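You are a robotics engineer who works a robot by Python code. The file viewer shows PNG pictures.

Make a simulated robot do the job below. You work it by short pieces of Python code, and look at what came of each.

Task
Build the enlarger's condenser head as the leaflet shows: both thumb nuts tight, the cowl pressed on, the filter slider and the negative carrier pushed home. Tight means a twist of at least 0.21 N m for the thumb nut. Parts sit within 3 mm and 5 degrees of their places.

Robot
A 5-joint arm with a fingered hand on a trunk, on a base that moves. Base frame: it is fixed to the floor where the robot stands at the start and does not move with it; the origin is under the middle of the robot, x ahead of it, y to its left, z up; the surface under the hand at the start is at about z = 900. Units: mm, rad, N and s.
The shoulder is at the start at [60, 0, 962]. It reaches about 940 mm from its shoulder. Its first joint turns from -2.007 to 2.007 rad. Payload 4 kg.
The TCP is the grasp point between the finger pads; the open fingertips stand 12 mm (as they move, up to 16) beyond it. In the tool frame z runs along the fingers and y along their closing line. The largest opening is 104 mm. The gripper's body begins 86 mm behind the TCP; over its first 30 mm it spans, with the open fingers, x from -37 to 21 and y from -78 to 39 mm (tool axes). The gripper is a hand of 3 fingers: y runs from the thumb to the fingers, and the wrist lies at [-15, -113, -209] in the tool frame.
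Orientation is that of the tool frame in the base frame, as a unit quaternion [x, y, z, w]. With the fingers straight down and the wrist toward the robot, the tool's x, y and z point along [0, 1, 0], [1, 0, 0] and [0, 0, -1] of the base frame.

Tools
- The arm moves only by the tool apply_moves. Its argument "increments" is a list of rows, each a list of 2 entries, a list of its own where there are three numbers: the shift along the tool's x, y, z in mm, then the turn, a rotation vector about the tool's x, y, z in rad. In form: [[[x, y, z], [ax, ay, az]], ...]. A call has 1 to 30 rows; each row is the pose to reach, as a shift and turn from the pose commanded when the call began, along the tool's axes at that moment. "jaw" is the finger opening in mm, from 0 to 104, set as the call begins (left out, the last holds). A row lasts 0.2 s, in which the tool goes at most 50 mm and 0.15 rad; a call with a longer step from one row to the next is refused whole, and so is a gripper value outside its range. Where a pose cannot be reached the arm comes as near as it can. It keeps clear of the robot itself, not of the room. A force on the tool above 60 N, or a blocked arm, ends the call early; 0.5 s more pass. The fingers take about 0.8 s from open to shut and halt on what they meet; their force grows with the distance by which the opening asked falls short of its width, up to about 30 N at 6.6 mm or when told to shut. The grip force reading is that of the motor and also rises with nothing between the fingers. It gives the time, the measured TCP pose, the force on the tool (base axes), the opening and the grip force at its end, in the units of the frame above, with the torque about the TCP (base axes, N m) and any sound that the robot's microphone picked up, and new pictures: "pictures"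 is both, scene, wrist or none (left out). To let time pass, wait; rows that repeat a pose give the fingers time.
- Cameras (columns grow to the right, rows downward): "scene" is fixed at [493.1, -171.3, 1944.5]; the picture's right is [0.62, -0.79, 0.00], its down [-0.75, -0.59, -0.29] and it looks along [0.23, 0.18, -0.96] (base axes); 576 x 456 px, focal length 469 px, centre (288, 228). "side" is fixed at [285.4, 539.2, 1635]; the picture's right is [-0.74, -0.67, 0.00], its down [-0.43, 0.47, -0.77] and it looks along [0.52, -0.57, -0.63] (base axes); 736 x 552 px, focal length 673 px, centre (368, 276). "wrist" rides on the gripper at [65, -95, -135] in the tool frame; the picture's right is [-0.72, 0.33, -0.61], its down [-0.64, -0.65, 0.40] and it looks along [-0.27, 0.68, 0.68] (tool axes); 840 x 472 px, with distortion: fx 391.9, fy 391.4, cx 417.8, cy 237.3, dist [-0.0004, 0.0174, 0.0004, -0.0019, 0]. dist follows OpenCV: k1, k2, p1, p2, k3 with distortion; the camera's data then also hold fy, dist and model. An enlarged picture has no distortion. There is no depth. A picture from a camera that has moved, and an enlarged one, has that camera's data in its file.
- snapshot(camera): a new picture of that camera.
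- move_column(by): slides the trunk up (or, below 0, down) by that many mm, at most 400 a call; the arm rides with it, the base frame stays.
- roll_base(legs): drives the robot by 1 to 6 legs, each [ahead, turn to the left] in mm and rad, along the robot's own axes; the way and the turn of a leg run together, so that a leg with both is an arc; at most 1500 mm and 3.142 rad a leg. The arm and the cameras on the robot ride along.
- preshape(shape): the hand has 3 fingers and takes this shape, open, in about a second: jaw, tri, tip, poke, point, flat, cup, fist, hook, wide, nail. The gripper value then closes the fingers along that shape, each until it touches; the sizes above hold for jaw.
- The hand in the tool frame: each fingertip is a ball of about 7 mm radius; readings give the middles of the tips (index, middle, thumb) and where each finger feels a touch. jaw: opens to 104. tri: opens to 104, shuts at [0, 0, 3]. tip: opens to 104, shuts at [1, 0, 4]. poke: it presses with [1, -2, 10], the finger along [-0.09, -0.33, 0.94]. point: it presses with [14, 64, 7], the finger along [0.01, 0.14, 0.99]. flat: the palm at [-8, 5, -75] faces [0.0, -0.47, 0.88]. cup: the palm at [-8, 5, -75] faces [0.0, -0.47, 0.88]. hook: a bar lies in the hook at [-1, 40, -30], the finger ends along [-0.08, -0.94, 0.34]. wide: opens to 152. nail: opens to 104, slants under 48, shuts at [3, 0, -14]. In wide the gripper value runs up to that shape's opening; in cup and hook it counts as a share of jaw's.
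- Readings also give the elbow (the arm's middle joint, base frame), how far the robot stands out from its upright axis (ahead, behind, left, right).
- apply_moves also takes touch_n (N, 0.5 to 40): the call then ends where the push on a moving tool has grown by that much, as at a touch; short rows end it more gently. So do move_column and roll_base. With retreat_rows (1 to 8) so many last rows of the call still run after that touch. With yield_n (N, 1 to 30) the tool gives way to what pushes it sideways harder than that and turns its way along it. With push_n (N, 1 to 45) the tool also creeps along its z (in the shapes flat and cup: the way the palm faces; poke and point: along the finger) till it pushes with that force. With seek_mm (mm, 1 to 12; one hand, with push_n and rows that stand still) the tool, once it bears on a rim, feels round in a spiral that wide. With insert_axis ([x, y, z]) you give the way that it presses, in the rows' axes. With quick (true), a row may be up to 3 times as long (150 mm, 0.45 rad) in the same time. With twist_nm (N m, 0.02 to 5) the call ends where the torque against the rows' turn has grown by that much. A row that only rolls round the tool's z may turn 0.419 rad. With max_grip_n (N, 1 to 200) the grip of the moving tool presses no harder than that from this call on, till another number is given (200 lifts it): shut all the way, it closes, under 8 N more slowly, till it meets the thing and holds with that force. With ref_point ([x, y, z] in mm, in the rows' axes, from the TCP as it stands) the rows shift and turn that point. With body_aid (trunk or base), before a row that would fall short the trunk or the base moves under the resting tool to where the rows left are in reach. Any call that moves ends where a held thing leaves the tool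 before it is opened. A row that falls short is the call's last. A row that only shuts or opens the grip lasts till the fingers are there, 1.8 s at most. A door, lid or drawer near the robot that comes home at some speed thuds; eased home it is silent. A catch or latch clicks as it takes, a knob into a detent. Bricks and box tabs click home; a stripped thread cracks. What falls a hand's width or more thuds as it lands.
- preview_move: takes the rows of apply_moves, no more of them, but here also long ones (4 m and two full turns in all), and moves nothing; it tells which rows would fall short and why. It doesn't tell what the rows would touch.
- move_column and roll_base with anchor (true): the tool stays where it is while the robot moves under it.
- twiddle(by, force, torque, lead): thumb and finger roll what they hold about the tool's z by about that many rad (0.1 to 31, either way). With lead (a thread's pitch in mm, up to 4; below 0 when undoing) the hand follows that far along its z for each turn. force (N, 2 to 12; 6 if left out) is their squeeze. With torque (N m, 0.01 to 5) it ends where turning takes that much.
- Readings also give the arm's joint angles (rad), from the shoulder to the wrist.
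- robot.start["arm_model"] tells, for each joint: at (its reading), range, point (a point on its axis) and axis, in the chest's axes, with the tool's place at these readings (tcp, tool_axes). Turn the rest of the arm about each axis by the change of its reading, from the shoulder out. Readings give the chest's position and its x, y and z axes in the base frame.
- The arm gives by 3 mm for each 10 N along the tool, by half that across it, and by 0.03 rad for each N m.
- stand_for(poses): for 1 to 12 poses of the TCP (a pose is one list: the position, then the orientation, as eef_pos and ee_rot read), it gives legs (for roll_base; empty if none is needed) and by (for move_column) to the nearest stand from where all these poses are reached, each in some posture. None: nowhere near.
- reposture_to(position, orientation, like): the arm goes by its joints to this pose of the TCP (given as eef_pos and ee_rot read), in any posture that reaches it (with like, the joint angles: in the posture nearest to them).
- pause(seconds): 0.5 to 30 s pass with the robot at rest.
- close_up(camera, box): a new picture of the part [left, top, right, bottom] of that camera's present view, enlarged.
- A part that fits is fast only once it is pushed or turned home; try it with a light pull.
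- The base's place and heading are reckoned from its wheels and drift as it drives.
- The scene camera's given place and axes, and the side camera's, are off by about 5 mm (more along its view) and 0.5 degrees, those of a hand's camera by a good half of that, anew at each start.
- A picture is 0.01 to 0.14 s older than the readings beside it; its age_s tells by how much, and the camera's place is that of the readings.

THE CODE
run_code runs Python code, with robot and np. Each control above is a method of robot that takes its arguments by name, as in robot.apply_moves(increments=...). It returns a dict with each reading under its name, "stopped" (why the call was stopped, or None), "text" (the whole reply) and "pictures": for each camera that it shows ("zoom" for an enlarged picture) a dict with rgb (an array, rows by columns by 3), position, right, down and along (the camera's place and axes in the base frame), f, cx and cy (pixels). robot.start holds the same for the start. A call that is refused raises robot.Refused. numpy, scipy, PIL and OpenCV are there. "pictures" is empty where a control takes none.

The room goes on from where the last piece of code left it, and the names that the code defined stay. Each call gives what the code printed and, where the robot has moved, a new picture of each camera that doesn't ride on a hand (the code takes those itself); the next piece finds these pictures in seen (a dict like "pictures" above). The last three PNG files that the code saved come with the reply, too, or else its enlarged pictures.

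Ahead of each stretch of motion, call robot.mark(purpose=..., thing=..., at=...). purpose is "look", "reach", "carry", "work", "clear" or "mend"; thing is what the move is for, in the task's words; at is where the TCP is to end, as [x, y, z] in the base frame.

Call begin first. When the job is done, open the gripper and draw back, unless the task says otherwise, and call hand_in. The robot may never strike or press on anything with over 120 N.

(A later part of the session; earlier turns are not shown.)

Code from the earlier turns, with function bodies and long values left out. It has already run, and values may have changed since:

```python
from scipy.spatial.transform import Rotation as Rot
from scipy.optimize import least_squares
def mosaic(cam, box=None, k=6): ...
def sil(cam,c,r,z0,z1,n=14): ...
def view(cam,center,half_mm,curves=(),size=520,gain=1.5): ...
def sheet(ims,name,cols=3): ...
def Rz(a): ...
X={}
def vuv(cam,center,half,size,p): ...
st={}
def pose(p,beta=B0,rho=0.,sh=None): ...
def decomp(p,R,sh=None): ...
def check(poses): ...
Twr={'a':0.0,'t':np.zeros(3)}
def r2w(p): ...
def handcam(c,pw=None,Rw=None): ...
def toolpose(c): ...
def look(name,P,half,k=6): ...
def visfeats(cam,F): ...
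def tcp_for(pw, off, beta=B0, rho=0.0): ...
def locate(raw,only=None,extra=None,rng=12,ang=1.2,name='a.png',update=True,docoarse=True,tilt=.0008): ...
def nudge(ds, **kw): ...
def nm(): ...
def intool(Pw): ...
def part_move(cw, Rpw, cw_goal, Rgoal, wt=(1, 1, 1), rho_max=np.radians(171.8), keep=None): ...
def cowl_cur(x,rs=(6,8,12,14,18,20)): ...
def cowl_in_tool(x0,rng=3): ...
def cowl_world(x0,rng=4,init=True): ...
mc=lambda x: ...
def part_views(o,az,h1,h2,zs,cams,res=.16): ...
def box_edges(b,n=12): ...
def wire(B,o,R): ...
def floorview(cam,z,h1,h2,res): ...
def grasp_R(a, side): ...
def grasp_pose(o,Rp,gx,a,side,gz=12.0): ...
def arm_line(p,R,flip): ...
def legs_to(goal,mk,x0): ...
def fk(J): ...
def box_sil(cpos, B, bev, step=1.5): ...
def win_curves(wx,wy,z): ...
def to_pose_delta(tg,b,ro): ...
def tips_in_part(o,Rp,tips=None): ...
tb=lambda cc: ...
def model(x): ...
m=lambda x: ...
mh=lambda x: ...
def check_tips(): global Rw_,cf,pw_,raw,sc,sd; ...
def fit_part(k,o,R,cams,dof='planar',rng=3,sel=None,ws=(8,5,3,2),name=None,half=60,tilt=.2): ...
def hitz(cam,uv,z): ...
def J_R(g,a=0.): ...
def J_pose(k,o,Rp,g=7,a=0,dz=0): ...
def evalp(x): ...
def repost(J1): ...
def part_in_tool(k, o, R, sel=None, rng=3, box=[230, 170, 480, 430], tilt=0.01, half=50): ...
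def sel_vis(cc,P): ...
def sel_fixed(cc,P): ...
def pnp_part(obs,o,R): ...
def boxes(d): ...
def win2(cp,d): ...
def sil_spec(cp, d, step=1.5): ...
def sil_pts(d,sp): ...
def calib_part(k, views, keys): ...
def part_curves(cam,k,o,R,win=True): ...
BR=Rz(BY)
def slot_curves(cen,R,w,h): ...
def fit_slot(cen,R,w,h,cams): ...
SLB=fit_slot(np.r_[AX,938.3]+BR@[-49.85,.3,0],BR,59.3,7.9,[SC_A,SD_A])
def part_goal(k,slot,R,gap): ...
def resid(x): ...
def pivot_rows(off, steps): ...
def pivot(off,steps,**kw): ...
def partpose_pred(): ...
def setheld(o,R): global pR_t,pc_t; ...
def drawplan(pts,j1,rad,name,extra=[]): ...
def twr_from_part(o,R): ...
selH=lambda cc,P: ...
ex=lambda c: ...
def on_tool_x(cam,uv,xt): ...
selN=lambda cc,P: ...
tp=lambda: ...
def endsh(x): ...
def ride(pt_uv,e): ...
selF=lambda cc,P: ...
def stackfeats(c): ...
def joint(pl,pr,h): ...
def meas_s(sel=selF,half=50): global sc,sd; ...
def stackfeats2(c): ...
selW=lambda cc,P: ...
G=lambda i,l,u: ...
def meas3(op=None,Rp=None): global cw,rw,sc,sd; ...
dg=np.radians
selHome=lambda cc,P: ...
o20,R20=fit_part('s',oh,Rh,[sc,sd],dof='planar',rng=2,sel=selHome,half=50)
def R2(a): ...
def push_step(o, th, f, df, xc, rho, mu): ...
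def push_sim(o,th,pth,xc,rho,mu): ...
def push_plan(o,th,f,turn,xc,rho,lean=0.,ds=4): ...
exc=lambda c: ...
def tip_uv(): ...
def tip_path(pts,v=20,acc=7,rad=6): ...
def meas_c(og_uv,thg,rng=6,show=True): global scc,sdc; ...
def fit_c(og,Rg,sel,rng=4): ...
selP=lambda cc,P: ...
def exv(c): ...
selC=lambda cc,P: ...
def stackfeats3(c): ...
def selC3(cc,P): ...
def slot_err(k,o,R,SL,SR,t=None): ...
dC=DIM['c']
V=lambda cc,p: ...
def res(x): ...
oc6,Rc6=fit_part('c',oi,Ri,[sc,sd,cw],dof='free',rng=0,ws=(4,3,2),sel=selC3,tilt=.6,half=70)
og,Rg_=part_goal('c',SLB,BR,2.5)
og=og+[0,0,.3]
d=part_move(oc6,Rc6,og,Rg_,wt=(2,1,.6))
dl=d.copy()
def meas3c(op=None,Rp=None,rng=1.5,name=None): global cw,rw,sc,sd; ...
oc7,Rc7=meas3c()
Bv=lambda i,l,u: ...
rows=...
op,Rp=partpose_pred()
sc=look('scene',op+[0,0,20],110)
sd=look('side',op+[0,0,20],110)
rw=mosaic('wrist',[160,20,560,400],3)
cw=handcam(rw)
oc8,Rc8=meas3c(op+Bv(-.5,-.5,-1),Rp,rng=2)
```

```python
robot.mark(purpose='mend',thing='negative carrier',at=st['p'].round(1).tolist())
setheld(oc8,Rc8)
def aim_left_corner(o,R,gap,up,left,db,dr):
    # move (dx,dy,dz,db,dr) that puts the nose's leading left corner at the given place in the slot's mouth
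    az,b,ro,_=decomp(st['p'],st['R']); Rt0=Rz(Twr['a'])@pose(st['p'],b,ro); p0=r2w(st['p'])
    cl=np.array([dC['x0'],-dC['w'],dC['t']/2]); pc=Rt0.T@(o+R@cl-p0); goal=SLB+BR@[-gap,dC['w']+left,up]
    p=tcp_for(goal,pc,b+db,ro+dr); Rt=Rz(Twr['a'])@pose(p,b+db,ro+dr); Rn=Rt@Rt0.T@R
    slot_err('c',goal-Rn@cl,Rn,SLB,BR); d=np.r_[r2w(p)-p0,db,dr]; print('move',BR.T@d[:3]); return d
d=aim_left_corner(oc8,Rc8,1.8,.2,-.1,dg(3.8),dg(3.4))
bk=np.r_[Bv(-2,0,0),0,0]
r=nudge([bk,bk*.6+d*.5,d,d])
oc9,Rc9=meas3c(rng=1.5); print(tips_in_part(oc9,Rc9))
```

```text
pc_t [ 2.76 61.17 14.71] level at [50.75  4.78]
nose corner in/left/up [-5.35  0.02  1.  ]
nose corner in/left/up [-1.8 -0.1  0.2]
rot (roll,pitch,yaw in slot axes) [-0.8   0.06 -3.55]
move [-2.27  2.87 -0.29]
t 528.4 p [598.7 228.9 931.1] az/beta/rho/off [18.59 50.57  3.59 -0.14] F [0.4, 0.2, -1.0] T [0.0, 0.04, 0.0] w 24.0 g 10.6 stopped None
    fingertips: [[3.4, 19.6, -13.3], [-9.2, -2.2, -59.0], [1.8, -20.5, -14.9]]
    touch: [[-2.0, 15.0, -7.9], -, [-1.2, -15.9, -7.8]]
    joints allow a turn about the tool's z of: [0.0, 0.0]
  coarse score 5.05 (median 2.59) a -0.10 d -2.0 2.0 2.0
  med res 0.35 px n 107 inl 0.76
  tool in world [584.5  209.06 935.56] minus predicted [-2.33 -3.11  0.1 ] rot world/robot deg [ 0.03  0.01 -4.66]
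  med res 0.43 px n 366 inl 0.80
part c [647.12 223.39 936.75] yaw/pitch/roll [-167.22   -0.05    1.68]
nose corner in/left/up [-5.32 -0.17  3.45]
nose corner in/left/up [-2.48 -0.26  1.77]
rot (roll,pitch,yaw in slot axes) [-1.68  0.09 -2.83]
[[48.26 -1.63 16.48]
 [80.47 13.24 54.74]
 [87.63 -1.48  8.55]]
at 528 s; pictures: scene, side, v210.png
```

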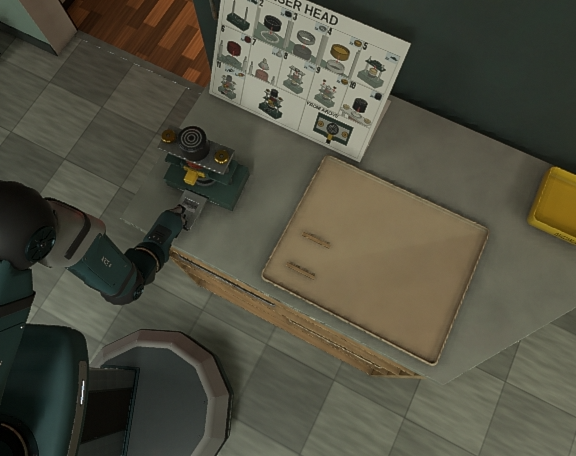

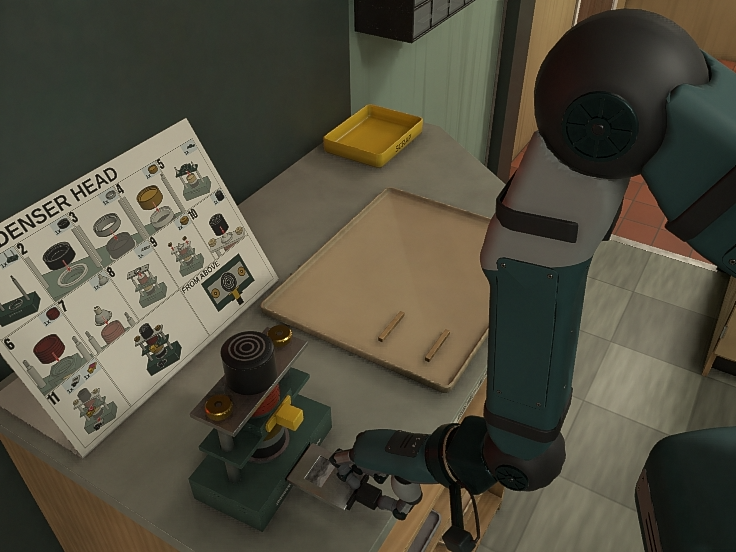

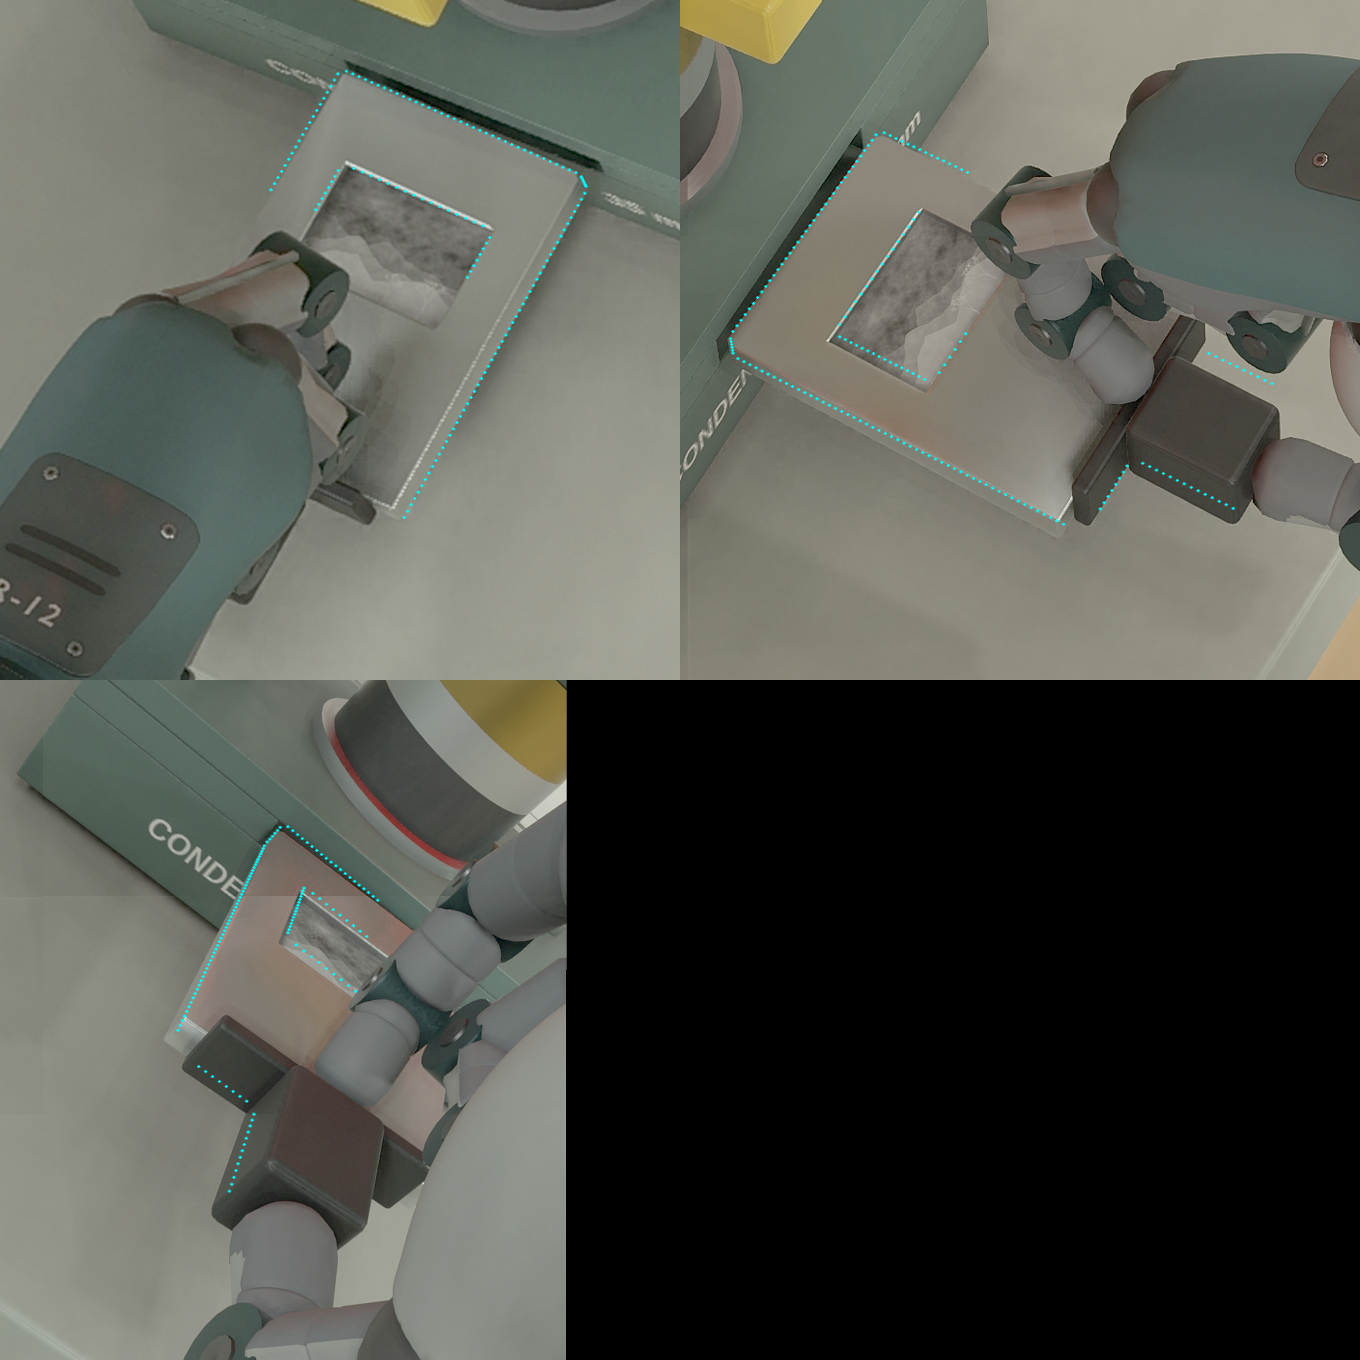

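```python
def corner_fit(o,R,scp,sdp,half=70):
    cv_=o+R@[22,0,6]; V=lambda cc,p:vuv(cc,cv_,half,680,p); wx,wy,t=dC['wx'],dC['wy'],dC['t']-.3
    obs=[(sc,V(sc,p),q) for p,q in zip(scp,([-wx,-wy,t],[-wx,wy,t],[wx,wy,t],[dC['x1']-.3,dC['w']-.3,t]))]+[(sd,V(sd,p),q) for p,q in zip(sdp,([-wx,-wy,t],[-wx,wy,t],[wx,-wy,t],[dC['x1']-.3,-dC['w']+.3,t]))]
    def res(x):
        R1=Rot.from_rotvec(x[3:]).as_matrix()@R; return np.concatenate([cc.proj(o+x[:3]+R1@np.array(q))-uv for cc,uv,q in obs])
    s=least_squares(res,np.zeros(6),x_scale=[1,1,1,.02,.02,.02]); print(s.fun.round(1))
    oi=o+s.x[:3]; Ri=Rot.from_rotvec(s.x[3:]).as_matrix()@R; slot_err('c',oi,Ri,SLB,BR); return oi,Ri
oi,Ri=corner_fit(oc9,Rc9,[(345,161),(493,230),(436,329),(393,508)],[(148,341),(241,208),(246,391),(378,521)])
oc10,Rc10=fit_part('c',oi,Ri,[sc,sd],dof='free',rng=0,ws=(4,3,2),sel=selC3,tilt=.6,half=70); slot_err('c',oc10,Rc10,SLB,BR)
Twr['t']=Twr['t']+np.array([1.6,2.6,0])
cw=locate(rw,only=set(),extra=stackfeats3,docoarse=False,name=None)
F=stackfeats3(cw)+slot_curves(SLB,BR,59.3,8.3)+part_curves(cw,'s',o20,R20,win=False)+part_curves(cw,'c',oc10,Rc10)
sheet([view(cw,SLB+[0,0,20],100,visfeats(cw,F),1000,2.2)],nm(),1); print(tips_in_part(oc10,Rc10))
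```

```text
[-0.4 -0.   0.7 -0.4  0.8  0.4 -1.1  1.  -1.4 -0.6  0.5 -0.7 -0.3  2.2  0.7 -1.1]
nose corner in/left/up [-4.7   0.12  2.4 ]
nose corner in/left/up [-1.14 -0.06 -0.46]
rot (roll,pitch,yaw in slot axes) [-2.9  -1.43 -3.52]
  med res 0.29 px n 321 inl 0.92
part c [648.01 223.95 934.26] yaw/pitch/roll [-168.01    0.95    4.09]
nose corner in/left/up [-4.83 -0.04  2.69]
nose corner in/left/up [-1.14 -0.31 -1.4 ]
rot (roll,pitch,yaw in slot axes) [-4.12 -0.81 -3.67]
  med res 0.33 px n 57 inl 0.86
  tool in world [580.4  210.86 937.01] minus predicted [-5.7  -0.8   1.45] rot world/robot deg [ 0.02  0.01 -4.92]
[[52.52 -2.1  21.48]
 [83.93 14.71 59.61]
 [92.02 -1.86 14.21]]
at 528 s; pictures: v211.png, v212.png
```

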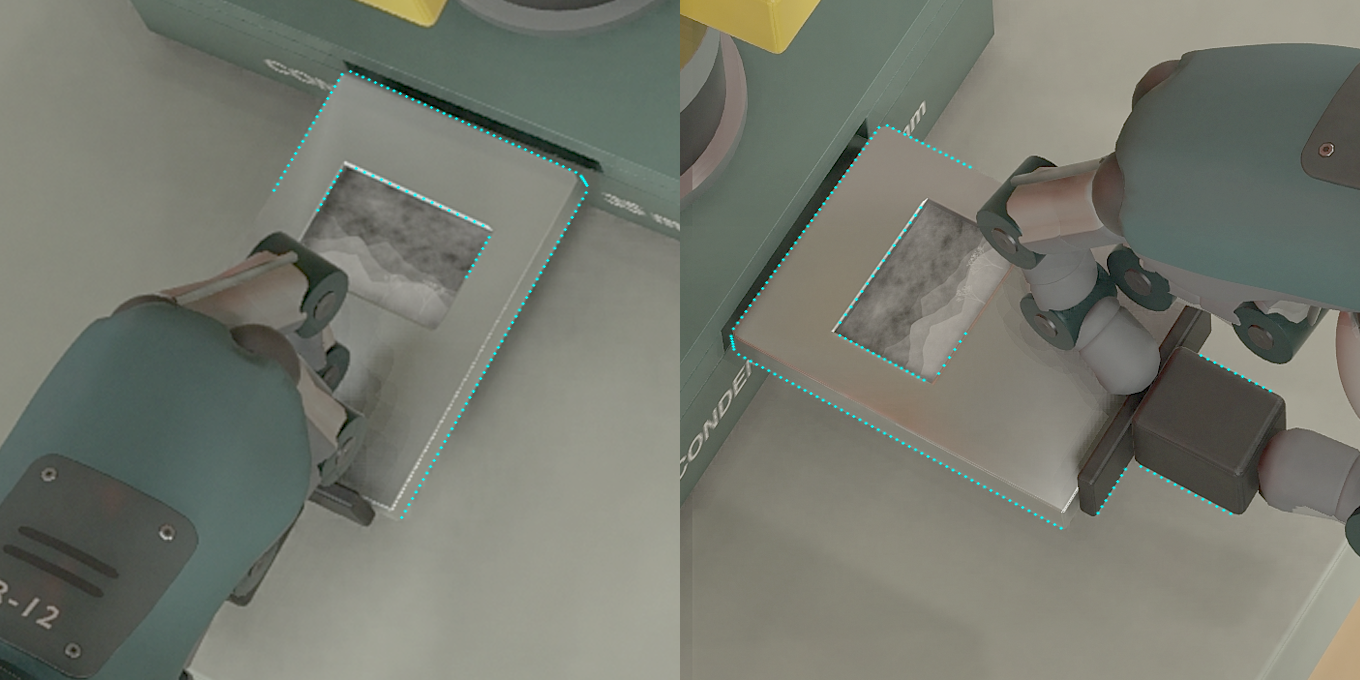

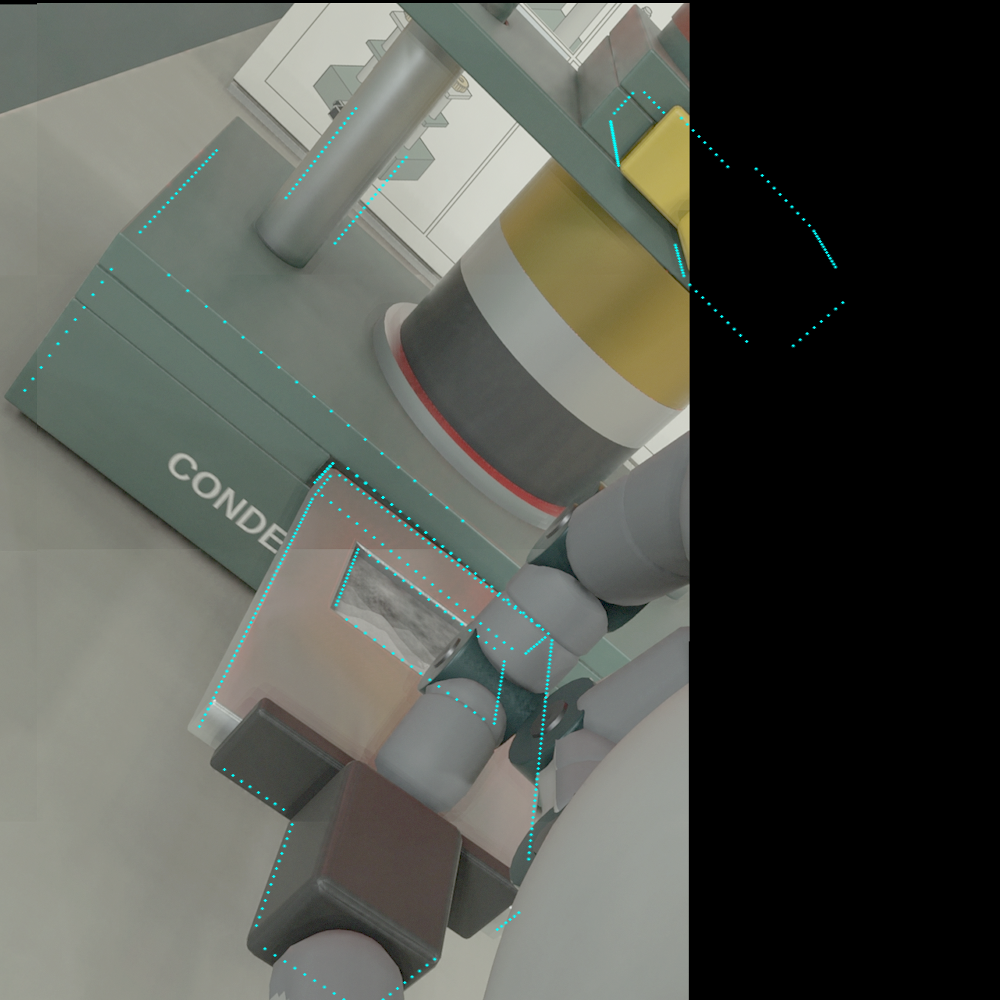

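```python
x=X['base']; Rb=Rz(x[3]); cs=[x[:3]+Rb@[sx*x[4]/2,sy*x[5]/2,0] for sx,sy in((-1,1),(1,1))]
pts3=[cs[0],cs[1],cs[0]-[0,0,44],SLB+BR@[0,29.65,4.15],x[:3]+Rb@[0,x[8],0]+Rb@[-x[9],0,0]*0]
px=[(121,233),(241,117),(6,397),(334,457)]
uvs_=[vuv(cw,SLB+[0,0,20],100,1000,p) for p in px]
def res(z): 
    c=cw.moved(z[:3],z[3:]); return np.r_[np.concatenate([c.proj(q)-u for q,u in zip(pts3,uvs_)]),z[3:5]/.002,z[5]/.004]
s=least_squares(res,np.zeros(6),x_scale=[1,1,1,.003,.003,.003]); print(s.x[:3],np.degrees(s.x[3:]),s.fun.round(1))
c=cw.moved(s.x[:3],s.x[3:]); pw,Rw=toolpose(c); Twr['a']=dg(-4.72); Twr['t']=pw-Rz(Twr['a'])@st['p']
def stackfeats3(c):
    x=X['base']; Rb=Rz(x[3]); sb=slot_curves(SLB,BR,59.3,8.3); F=[]
    cs=[x[:3]+Rb@[sx*x[4]/2,sy*x[5]/2,0] for sx,sy in((-1,-1),(-1,1),(1,1))]
    F+=[np.linspace(cs[0],cs[1],60)[28:-2],np.linspace(cs[1],cs[2],40)[2:-3],np.linspace(cs[1],cs[1]-[0,0,42],24)[2:-1]]
    F+=sil(c,x[:3]+Rb@[0,x[8],0],x[9],x[2]+8,x[2]+45,24)
    F+=[np.linspace(SLB+BR@[0,33,s_*4.15],SLB+BR@[0,80,s_*4.15],16) for s_ in (1,)]
    return F
cw=locate(rw,only=set(),extra=stackfeats3,docoarse=False,name=None,tilt=.002)
oc11,Rc11=fit_part('c',oc10,Rc10,[sc,sd,cw],dof='free',rng=0,ws=(4,3,2),sel=selC3,tilt=.6,half=70); slot_err('c',oc11,Rc11,SLB,BR)
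F=stackfeats3(cw)+slot_curves(SLB,BR,59.3,8.3)[2:3]+part_curves(cw,'s',o20,R20,win=False)
sheet([view(cw,SLB+[0,0,20],100,visfeats(cw,F),800,2.2)],nm(),1); print(tips_in_part(oc11,Rc11)); setheld(oc11,Rc11)
```

```text
[ 3.85 -2.45 -1.24] [-0.18  0.12  0.52] [ 3.6 -0.9 -0.2 -0.1 -2.5  4.6 -1.3 -3.5 -1.6  1.1  2.3]
  med res 0.23 px n 150 inl 0.83
  tool in world [585.1  209.15 935.26] minus predicted [ 0.79 -0.11 -0.33] rot world/robot deg [ 0.14  0.02 -4.61]
  med res 0.29 px n 425 inl 0.87
part c [647.8  223.73 934.9 ] yaw/pitch/roll [-168.04    1.12    3.83]
nose corner in/left/up [-5.12 -0.23  3.3 ]
nose corner in/left/up [-1.39 -0.48 -0.53]
rot (roll,pitch,yaw in slot axes) [-3.86 -1.   -3.69]
[[48.04  0.06 18.99]
 [79.24 16.88 57.28]
 [87.55  0.56 11.83]]
pc_t [ 1.66 62.47 15.47] level at [49.68  8.55]
at 528 s; pictures: v213.png, v214.png
```

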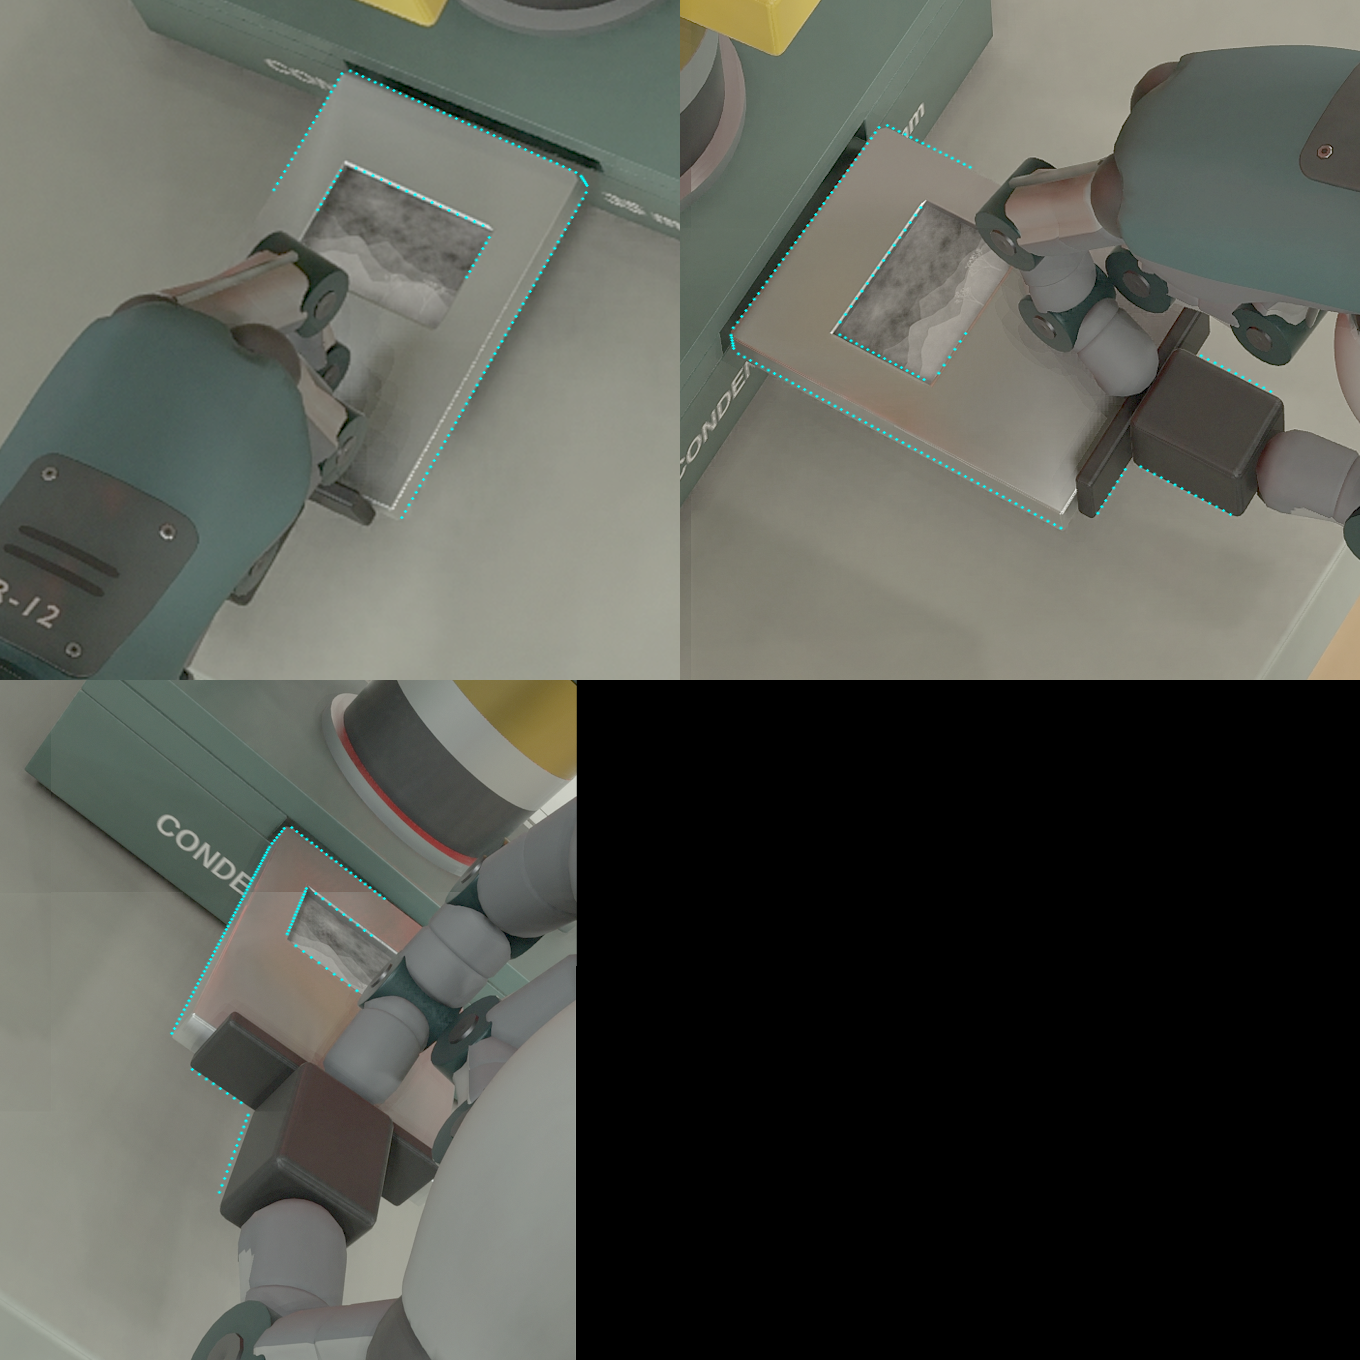

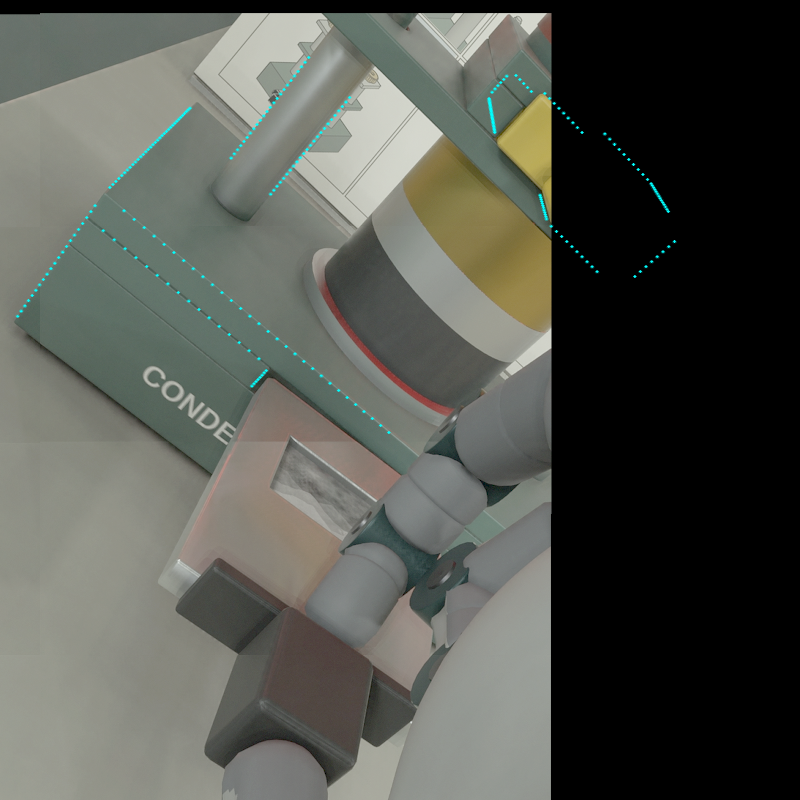

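```python
robot.mark(purpose='carry',thing='negative carrier',at=(st['p']+Rz(-Twr['a'])@Bv(52,-4,0)).round(1).tolist())
rows=[Bv(*q) for q in [(0.2,0.1,2.0),(0.9,0.1,2.6),(1.5,.1,2.0),(1.9,.1,1.2),(2.3,.1,.4),(2.7,.1,-.4),(3.2,.1,-1.2),(3.8,.1,-1.9),(4.6,.1,-2.2),(5.6,0.1,-2.2),(7,0.1,-2.1),(8.5,0,-2),(10.5,0,-1.8)]]
r=nudge(rows,touch_n=3)
op,Rp=partpose_pred()
sc=look('scene',op+[15,5,10],110); sd=look('side',op+[15,5,10],110); rw=mosaic('wrist',[160,20,520,400],4); cw=handcam(rw); slot_err('c',op,Rp,SLB,BR)
sheet([view(cc,op+Rp@[22,0,6],70,[],680,2.0) for cc in (sc,sd,cw)],nm(),2)
```

```text
t 531.5 p [606.6 231.4 928.5] az/beta/rho/off [18.58 50.57  3.58 -0.12] F [0.5, -0.5, -1.3] T [-0.04, 0.08, 0.01] w 23.5 g 10.8 stopped None
    fingertips: [[3.1, 18.9, -13.0], [-9.2, -2.2, -59.0], [2.8, -21.5, -15.8]]
    touch: [[-2.1, 15.9, -7.5], -, [0.3, -16.4, -7.6]]
    joints allow a turn about the tool's z of: [0.0, 0.0]
nose corner in/left/up [ 3.16 -0.62  0.7 ]
nose corner in/left/up [ 6.88 -0.87 -3.13]
rot (roll,pitch,yaw in slot axes) [-3.86 -1.   -3.69]
at 531 s; pictures: scene, side, v215.png
```

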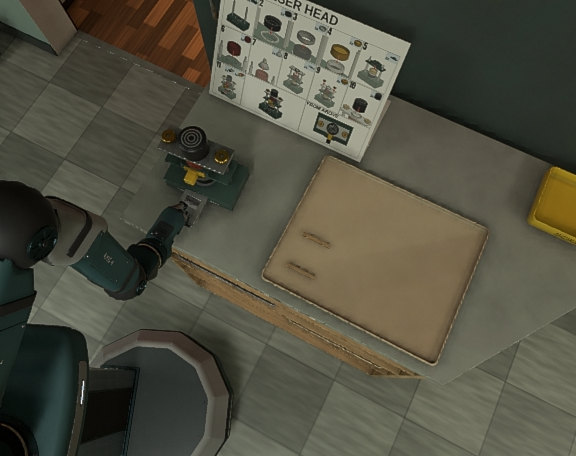

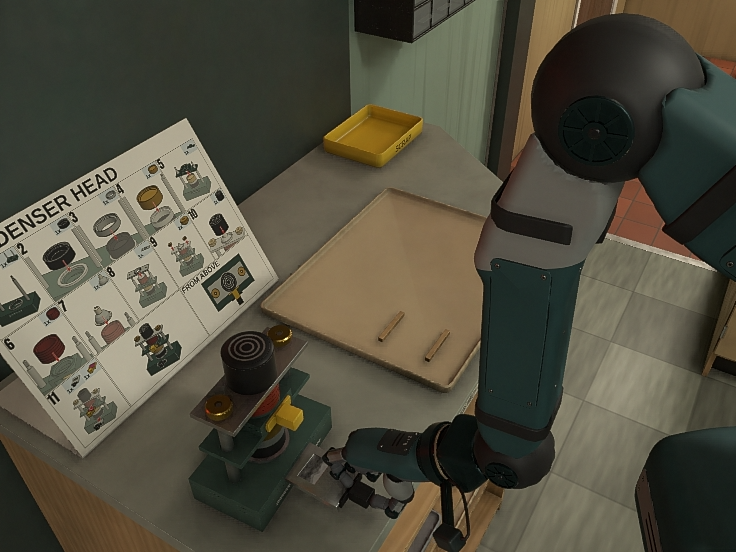

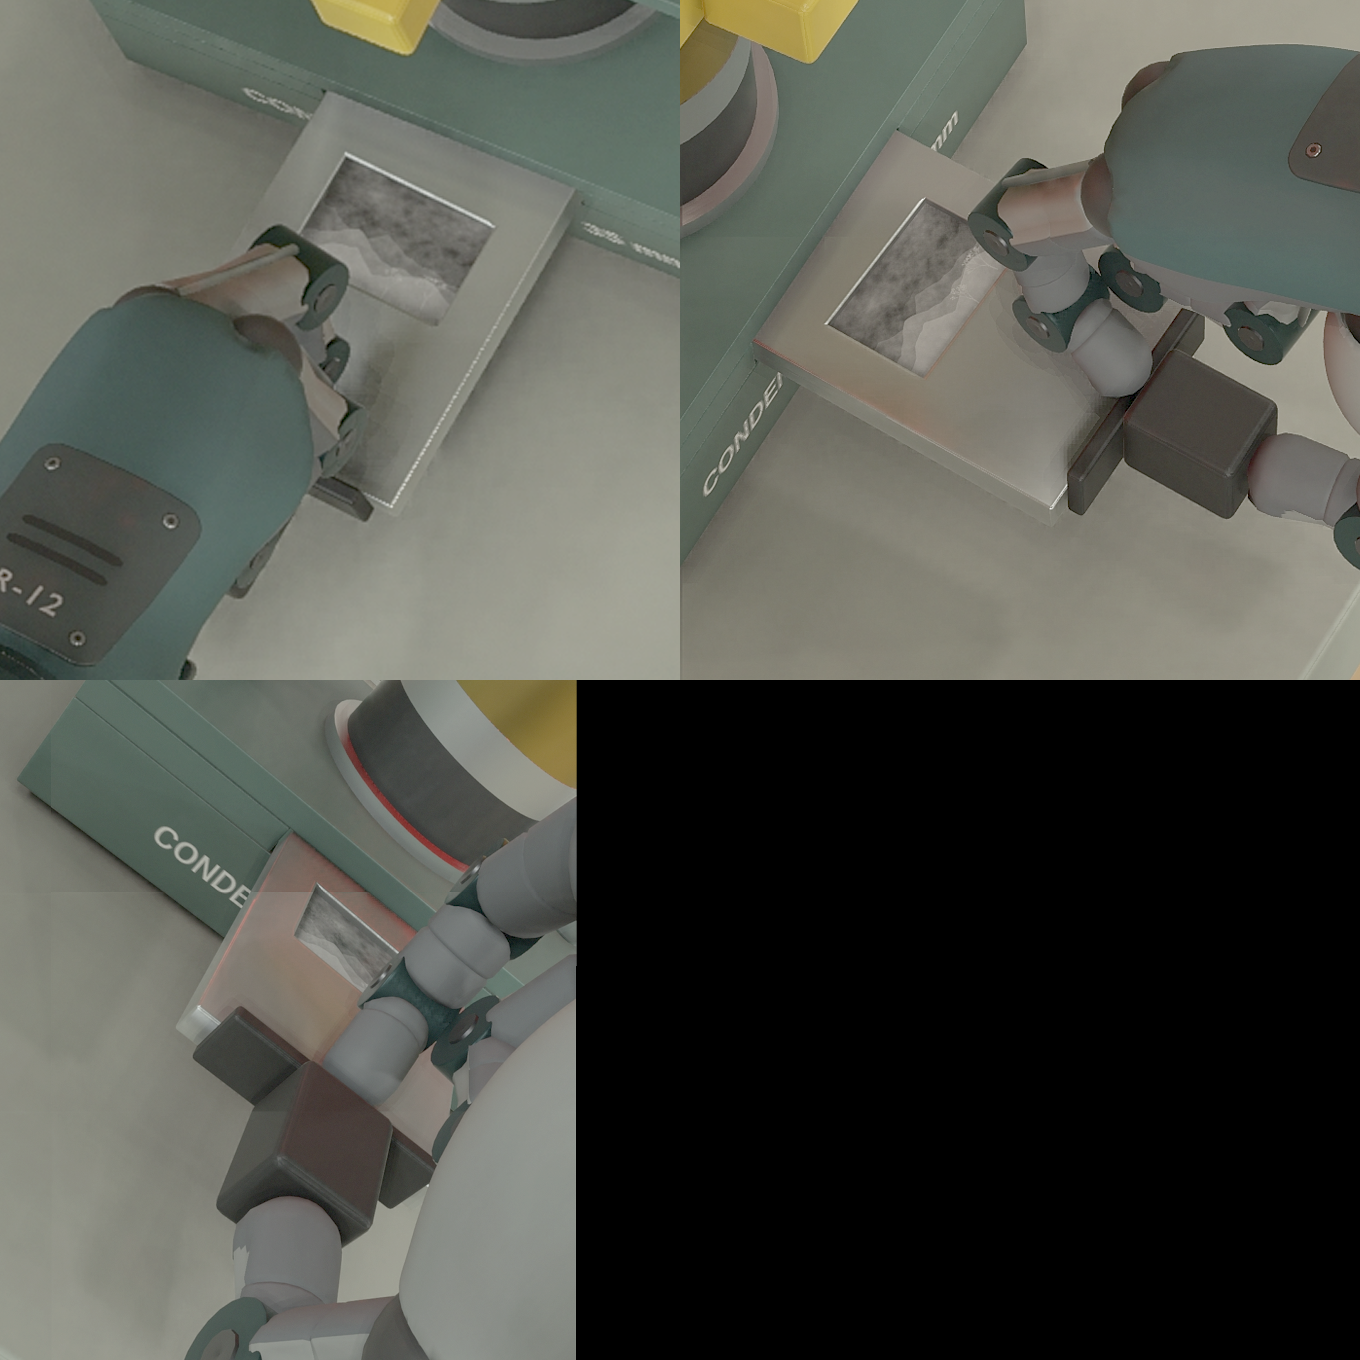

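```python
oi,Ri=corner_fit(op,Rp,[(345,152),(496,226),(439,325),(390,507)],[(145,323),(245,198),(241,376),(372,509)])
selI=lambda cc,P:selC3(cc,P)&((P@Ri.T+oi-SLB)@BR[:,0]<-2)
oc12,Rc12=fit_part('c',oi,Ri,[sc,sd],dof='free',rng=0,ws=(4,3,2),sel=selI,tilt=.6,half=70); slot_err('c',oc12,Rc12,SLB,BR)
print('grip point in slot frame',BR.T@(oc12+Rc12@[65,0,4]-SLB))
```

```text
[ 0.  -0.1  0.2  0.4 -0.5  1.1 -0.2  0.8 -0.5 -0.8 -1.2 -0.8  1.2  2.3 -0.7 -1.1]
nose corner in/left/up [ 4.17 -0.65 -0.42]
nose corner in/left/up [ 8.75 -0.84  0.42]
rot (roll,pitch,yaw in slot axes) [ 0.72 -2.81 -4.6 ]
  med res 0.18 px n 221 inl 0.92
part c [656.98 226.41 932.63] yaw/pitch/roll [-169.      1.62    1.01]
nose corner in/left/up [ 3.89 -0.85 -0.12]
nose corner in/left/up [ 8.54 -1.05 -1.13]
rot (roll,pitch,yaw in slot axes) [-1.08 -1.58 -4.63]
grip point in slot frame [-89.04   6.75  -3.31]
at 531 s; pictures: v216.png
```

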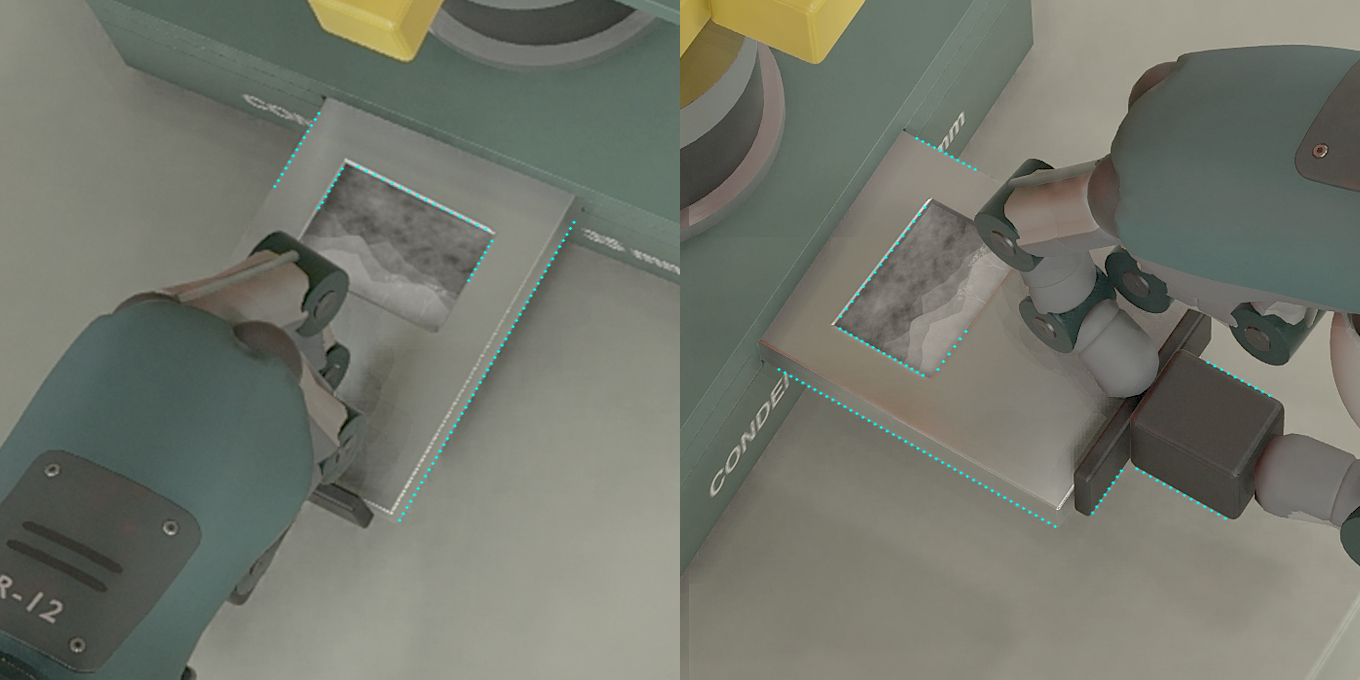

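```python
GP=intool(oc12+Rc12@[65,0,4]); print(GP)
GP=np.array([2.,-1,-7])
def prof(s): f=min(1,s/22); return (Bv(s,-5.2*f-.9*max(0,(s-22)/22),2.9*min(1,s/16)),dg(-1.5)*min(1,s/16),dg(-4.0)*f)
steps=[prof(s) for s in (2,4.5,7.5,11,14.5,18,22,26,30.5,35,39,42,44)]
rows,P=pivot_rows(GP,steps); assert check(P)
r=pivot(GP,steps,touch_n=3)
cen=SLB-BR[:,0]*22+[0,0,32]
sc=look('scene',cen,110); sd=look('side',cen,110); rw=mosaic('wrist',[160,20,600,400],3); cw=handcam(rw)
sheet([view(cc,cen,75,[],680,2.0) for cc in (sc,sd,cw)],nm(),2)
print([BR.T@(r2w(st['p']+st['R']@np.array(t,float))-SLB) for t in st['fingertips']])
```

```text
[ 3.11  0.96 -1.8 ]
rows 13 ok jmin [-1.22  0.97  2.09 -0.94 -0.01] jmax [-1.21  0.98  2.22 -0.78  0.06] dmax 414
t 535.0 p [650.  240.2 931.9] az/beta/rho/off [18.15 49.33  0.05 -0.05] F [-0.4, 1.5, -2.2] T [-0.07, 0.07, 0.04] w 23.4 g 11.0 stopped None
    fingertips: [[3.0, 20.4, -11.9], [-9.2, -2.2, -59.0], [2.8, -21.5, -15.8]]
    touch: [[-1.5, 14.2, -7.3], -, [-1.1, -15.2, -6.7]]
    joints allow a turn about the tool's z of: [0.0, 0.0]
[array([-28.51,  -0.63,  13.95]), array([-61.08, -11.63,  55.14]), array([-70.26,   0.74,   8.82])]
at 535 s; pictures: scene, side, v217.png
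```

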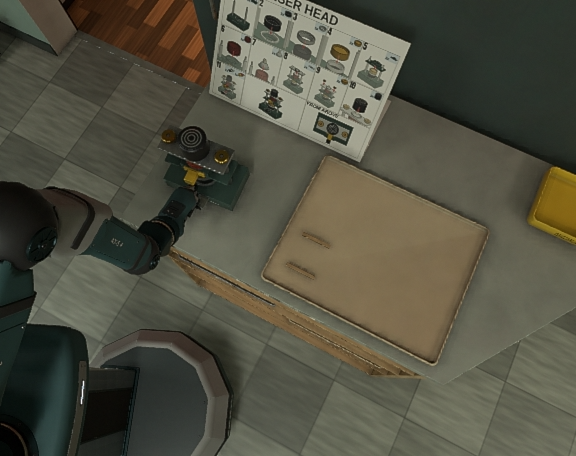

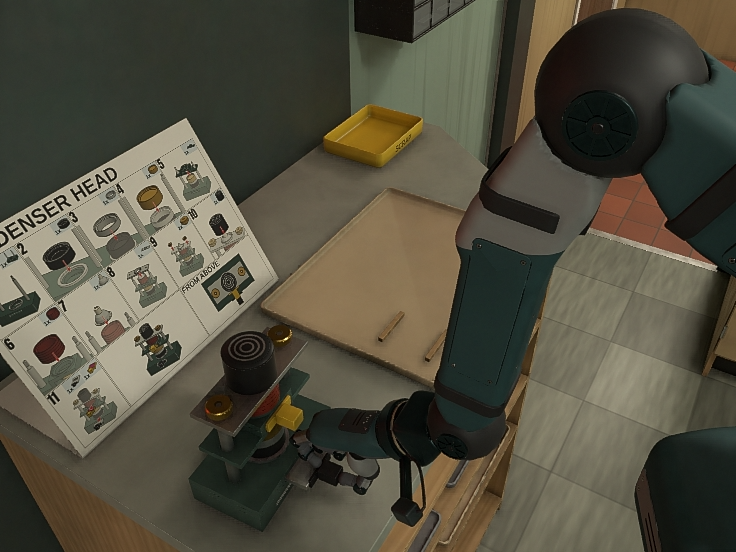

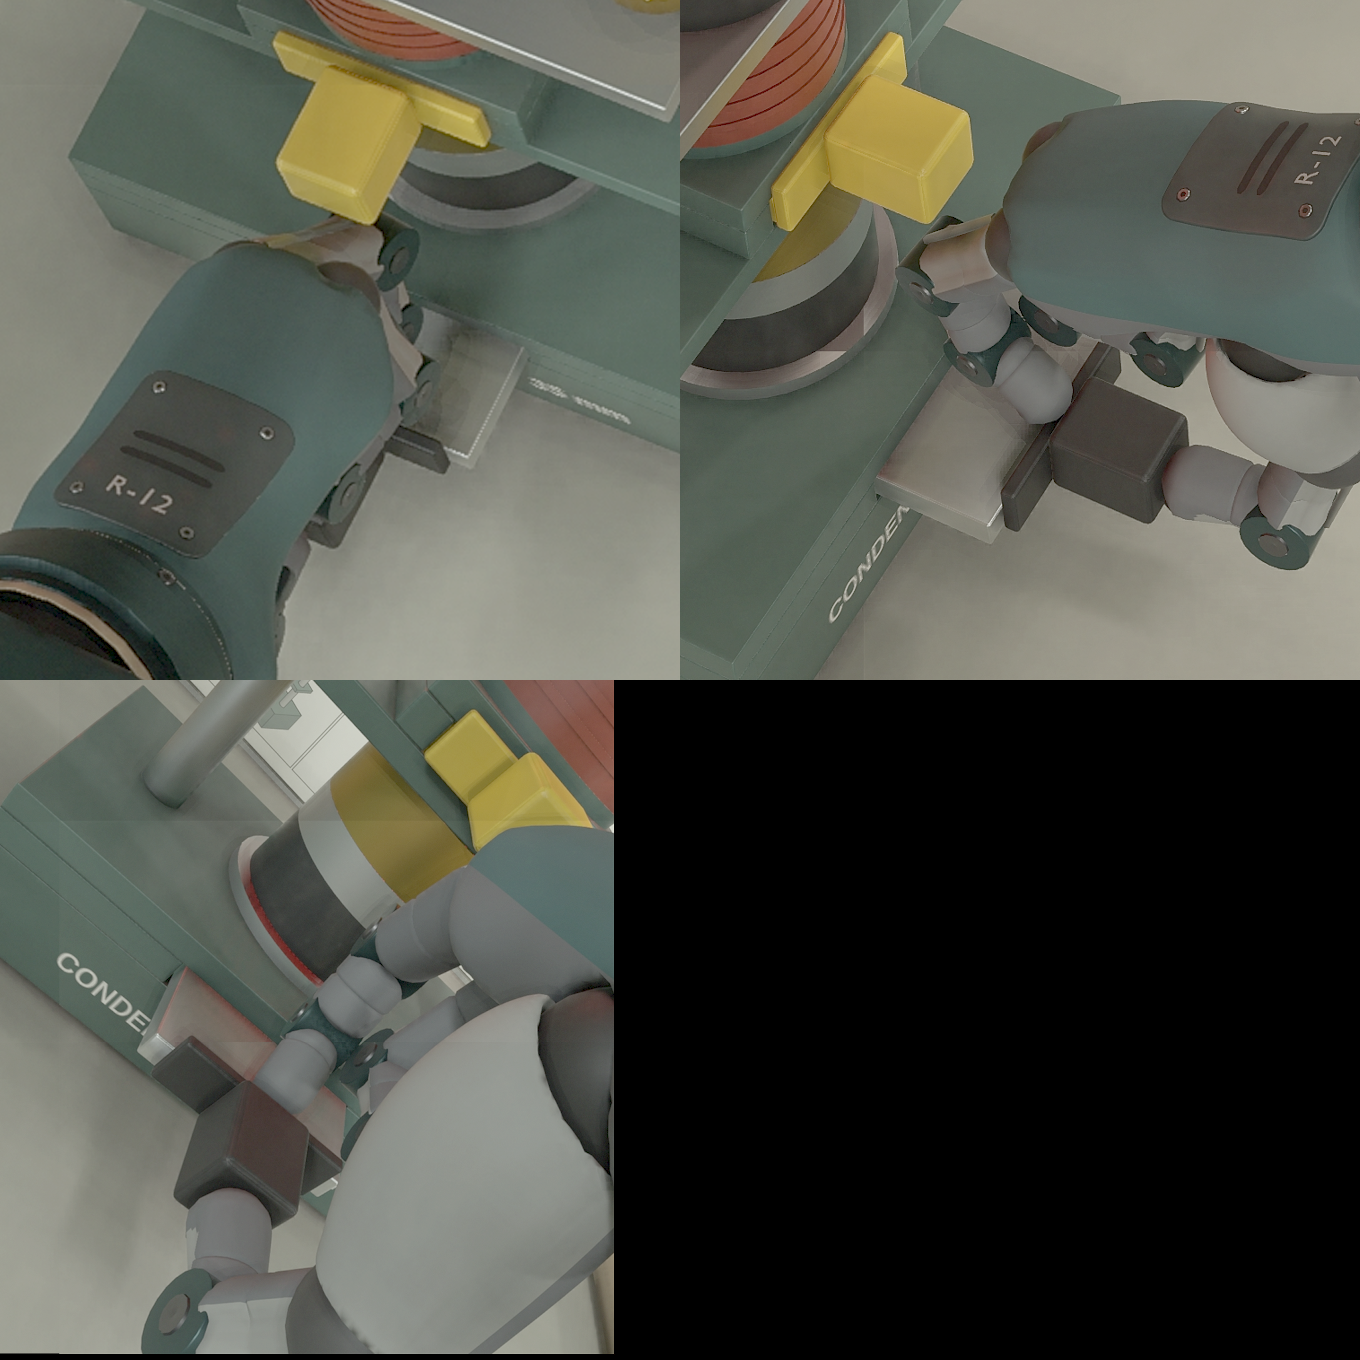

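```python
robot.mark(purpose='work',thing='negative carrier',at=(st['p']+Rz(-Twr['a'])@Bv(32,0,12)).round(1).tolist())
TH=np.array([2.2,-22.5,-15.2]); print('thumb',BR.T@(r2w(st['p']+st['R']@TH)-SLB))
steps=[(Bv(0,0,0),0,0),(Bv(0,0,0),dg(2),0),(Bv(.3,0,0),dg(7),0),(Bv(.2,0,0),dg(13),0),(Bv(-2,0,-1.5),dg(20),0),(Bv(-3.5,0,-4),dg(27),0),(Bv(-3.5,0,-6),dg(34),0),(Bv(-3,0,-7),dg(40),0),(Bv(-2.5,0,-7.5),dg(43),0)]
rows,P=pivot_rows(TH,steps); assert check(P); print(robot.preview_move(increments=rows)['text'][:60])
r=pivot(TH,steps,jaw=29)
sc=look('scene',cen,110); sd=look('side',cen,110)
sheet([view(cc,cen,75,[],680,2.0) for cc in (sc,sd)],nm(),2)
print([BR.T@(r2w(st['p']+st['R']@np.array(t,float))-SLB) for t in st['fingertips']])
```

```text
thumb [-71.13   0.17   8.02]
rows 9 ok jmin [-1.21  0.98  2.   -1.88  0.  ] jmax [-1.21  1.41  2.14 -0.79  0.  ] dmax 437
every row is in reach
fingertips at the last pose, as now be
t 537.7 p [648.7 239.  944.3] az/beta/rho/off [18.09 92.16 -0.18 -0.01] F [0.1, 0.2, -0.2] T [0.02, -0.03, 0.0] w 29.1 g 0.0 stopped None
    fingertips: [[1.6, 21.4, -13.3], [-8.9, -2.8, -46.9], [2.2, -23.3, -14.7]]
    joints allow a turn about the tool's z of: [0.0, 0.0]
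[array([-46.26,  -2.02,  35.53]), array([-88.03, -10.97,  34.9 ]), array([-72.91,  -0.53,  -0.36])]
at 538 s; pictures: scene, side, v218.png
```

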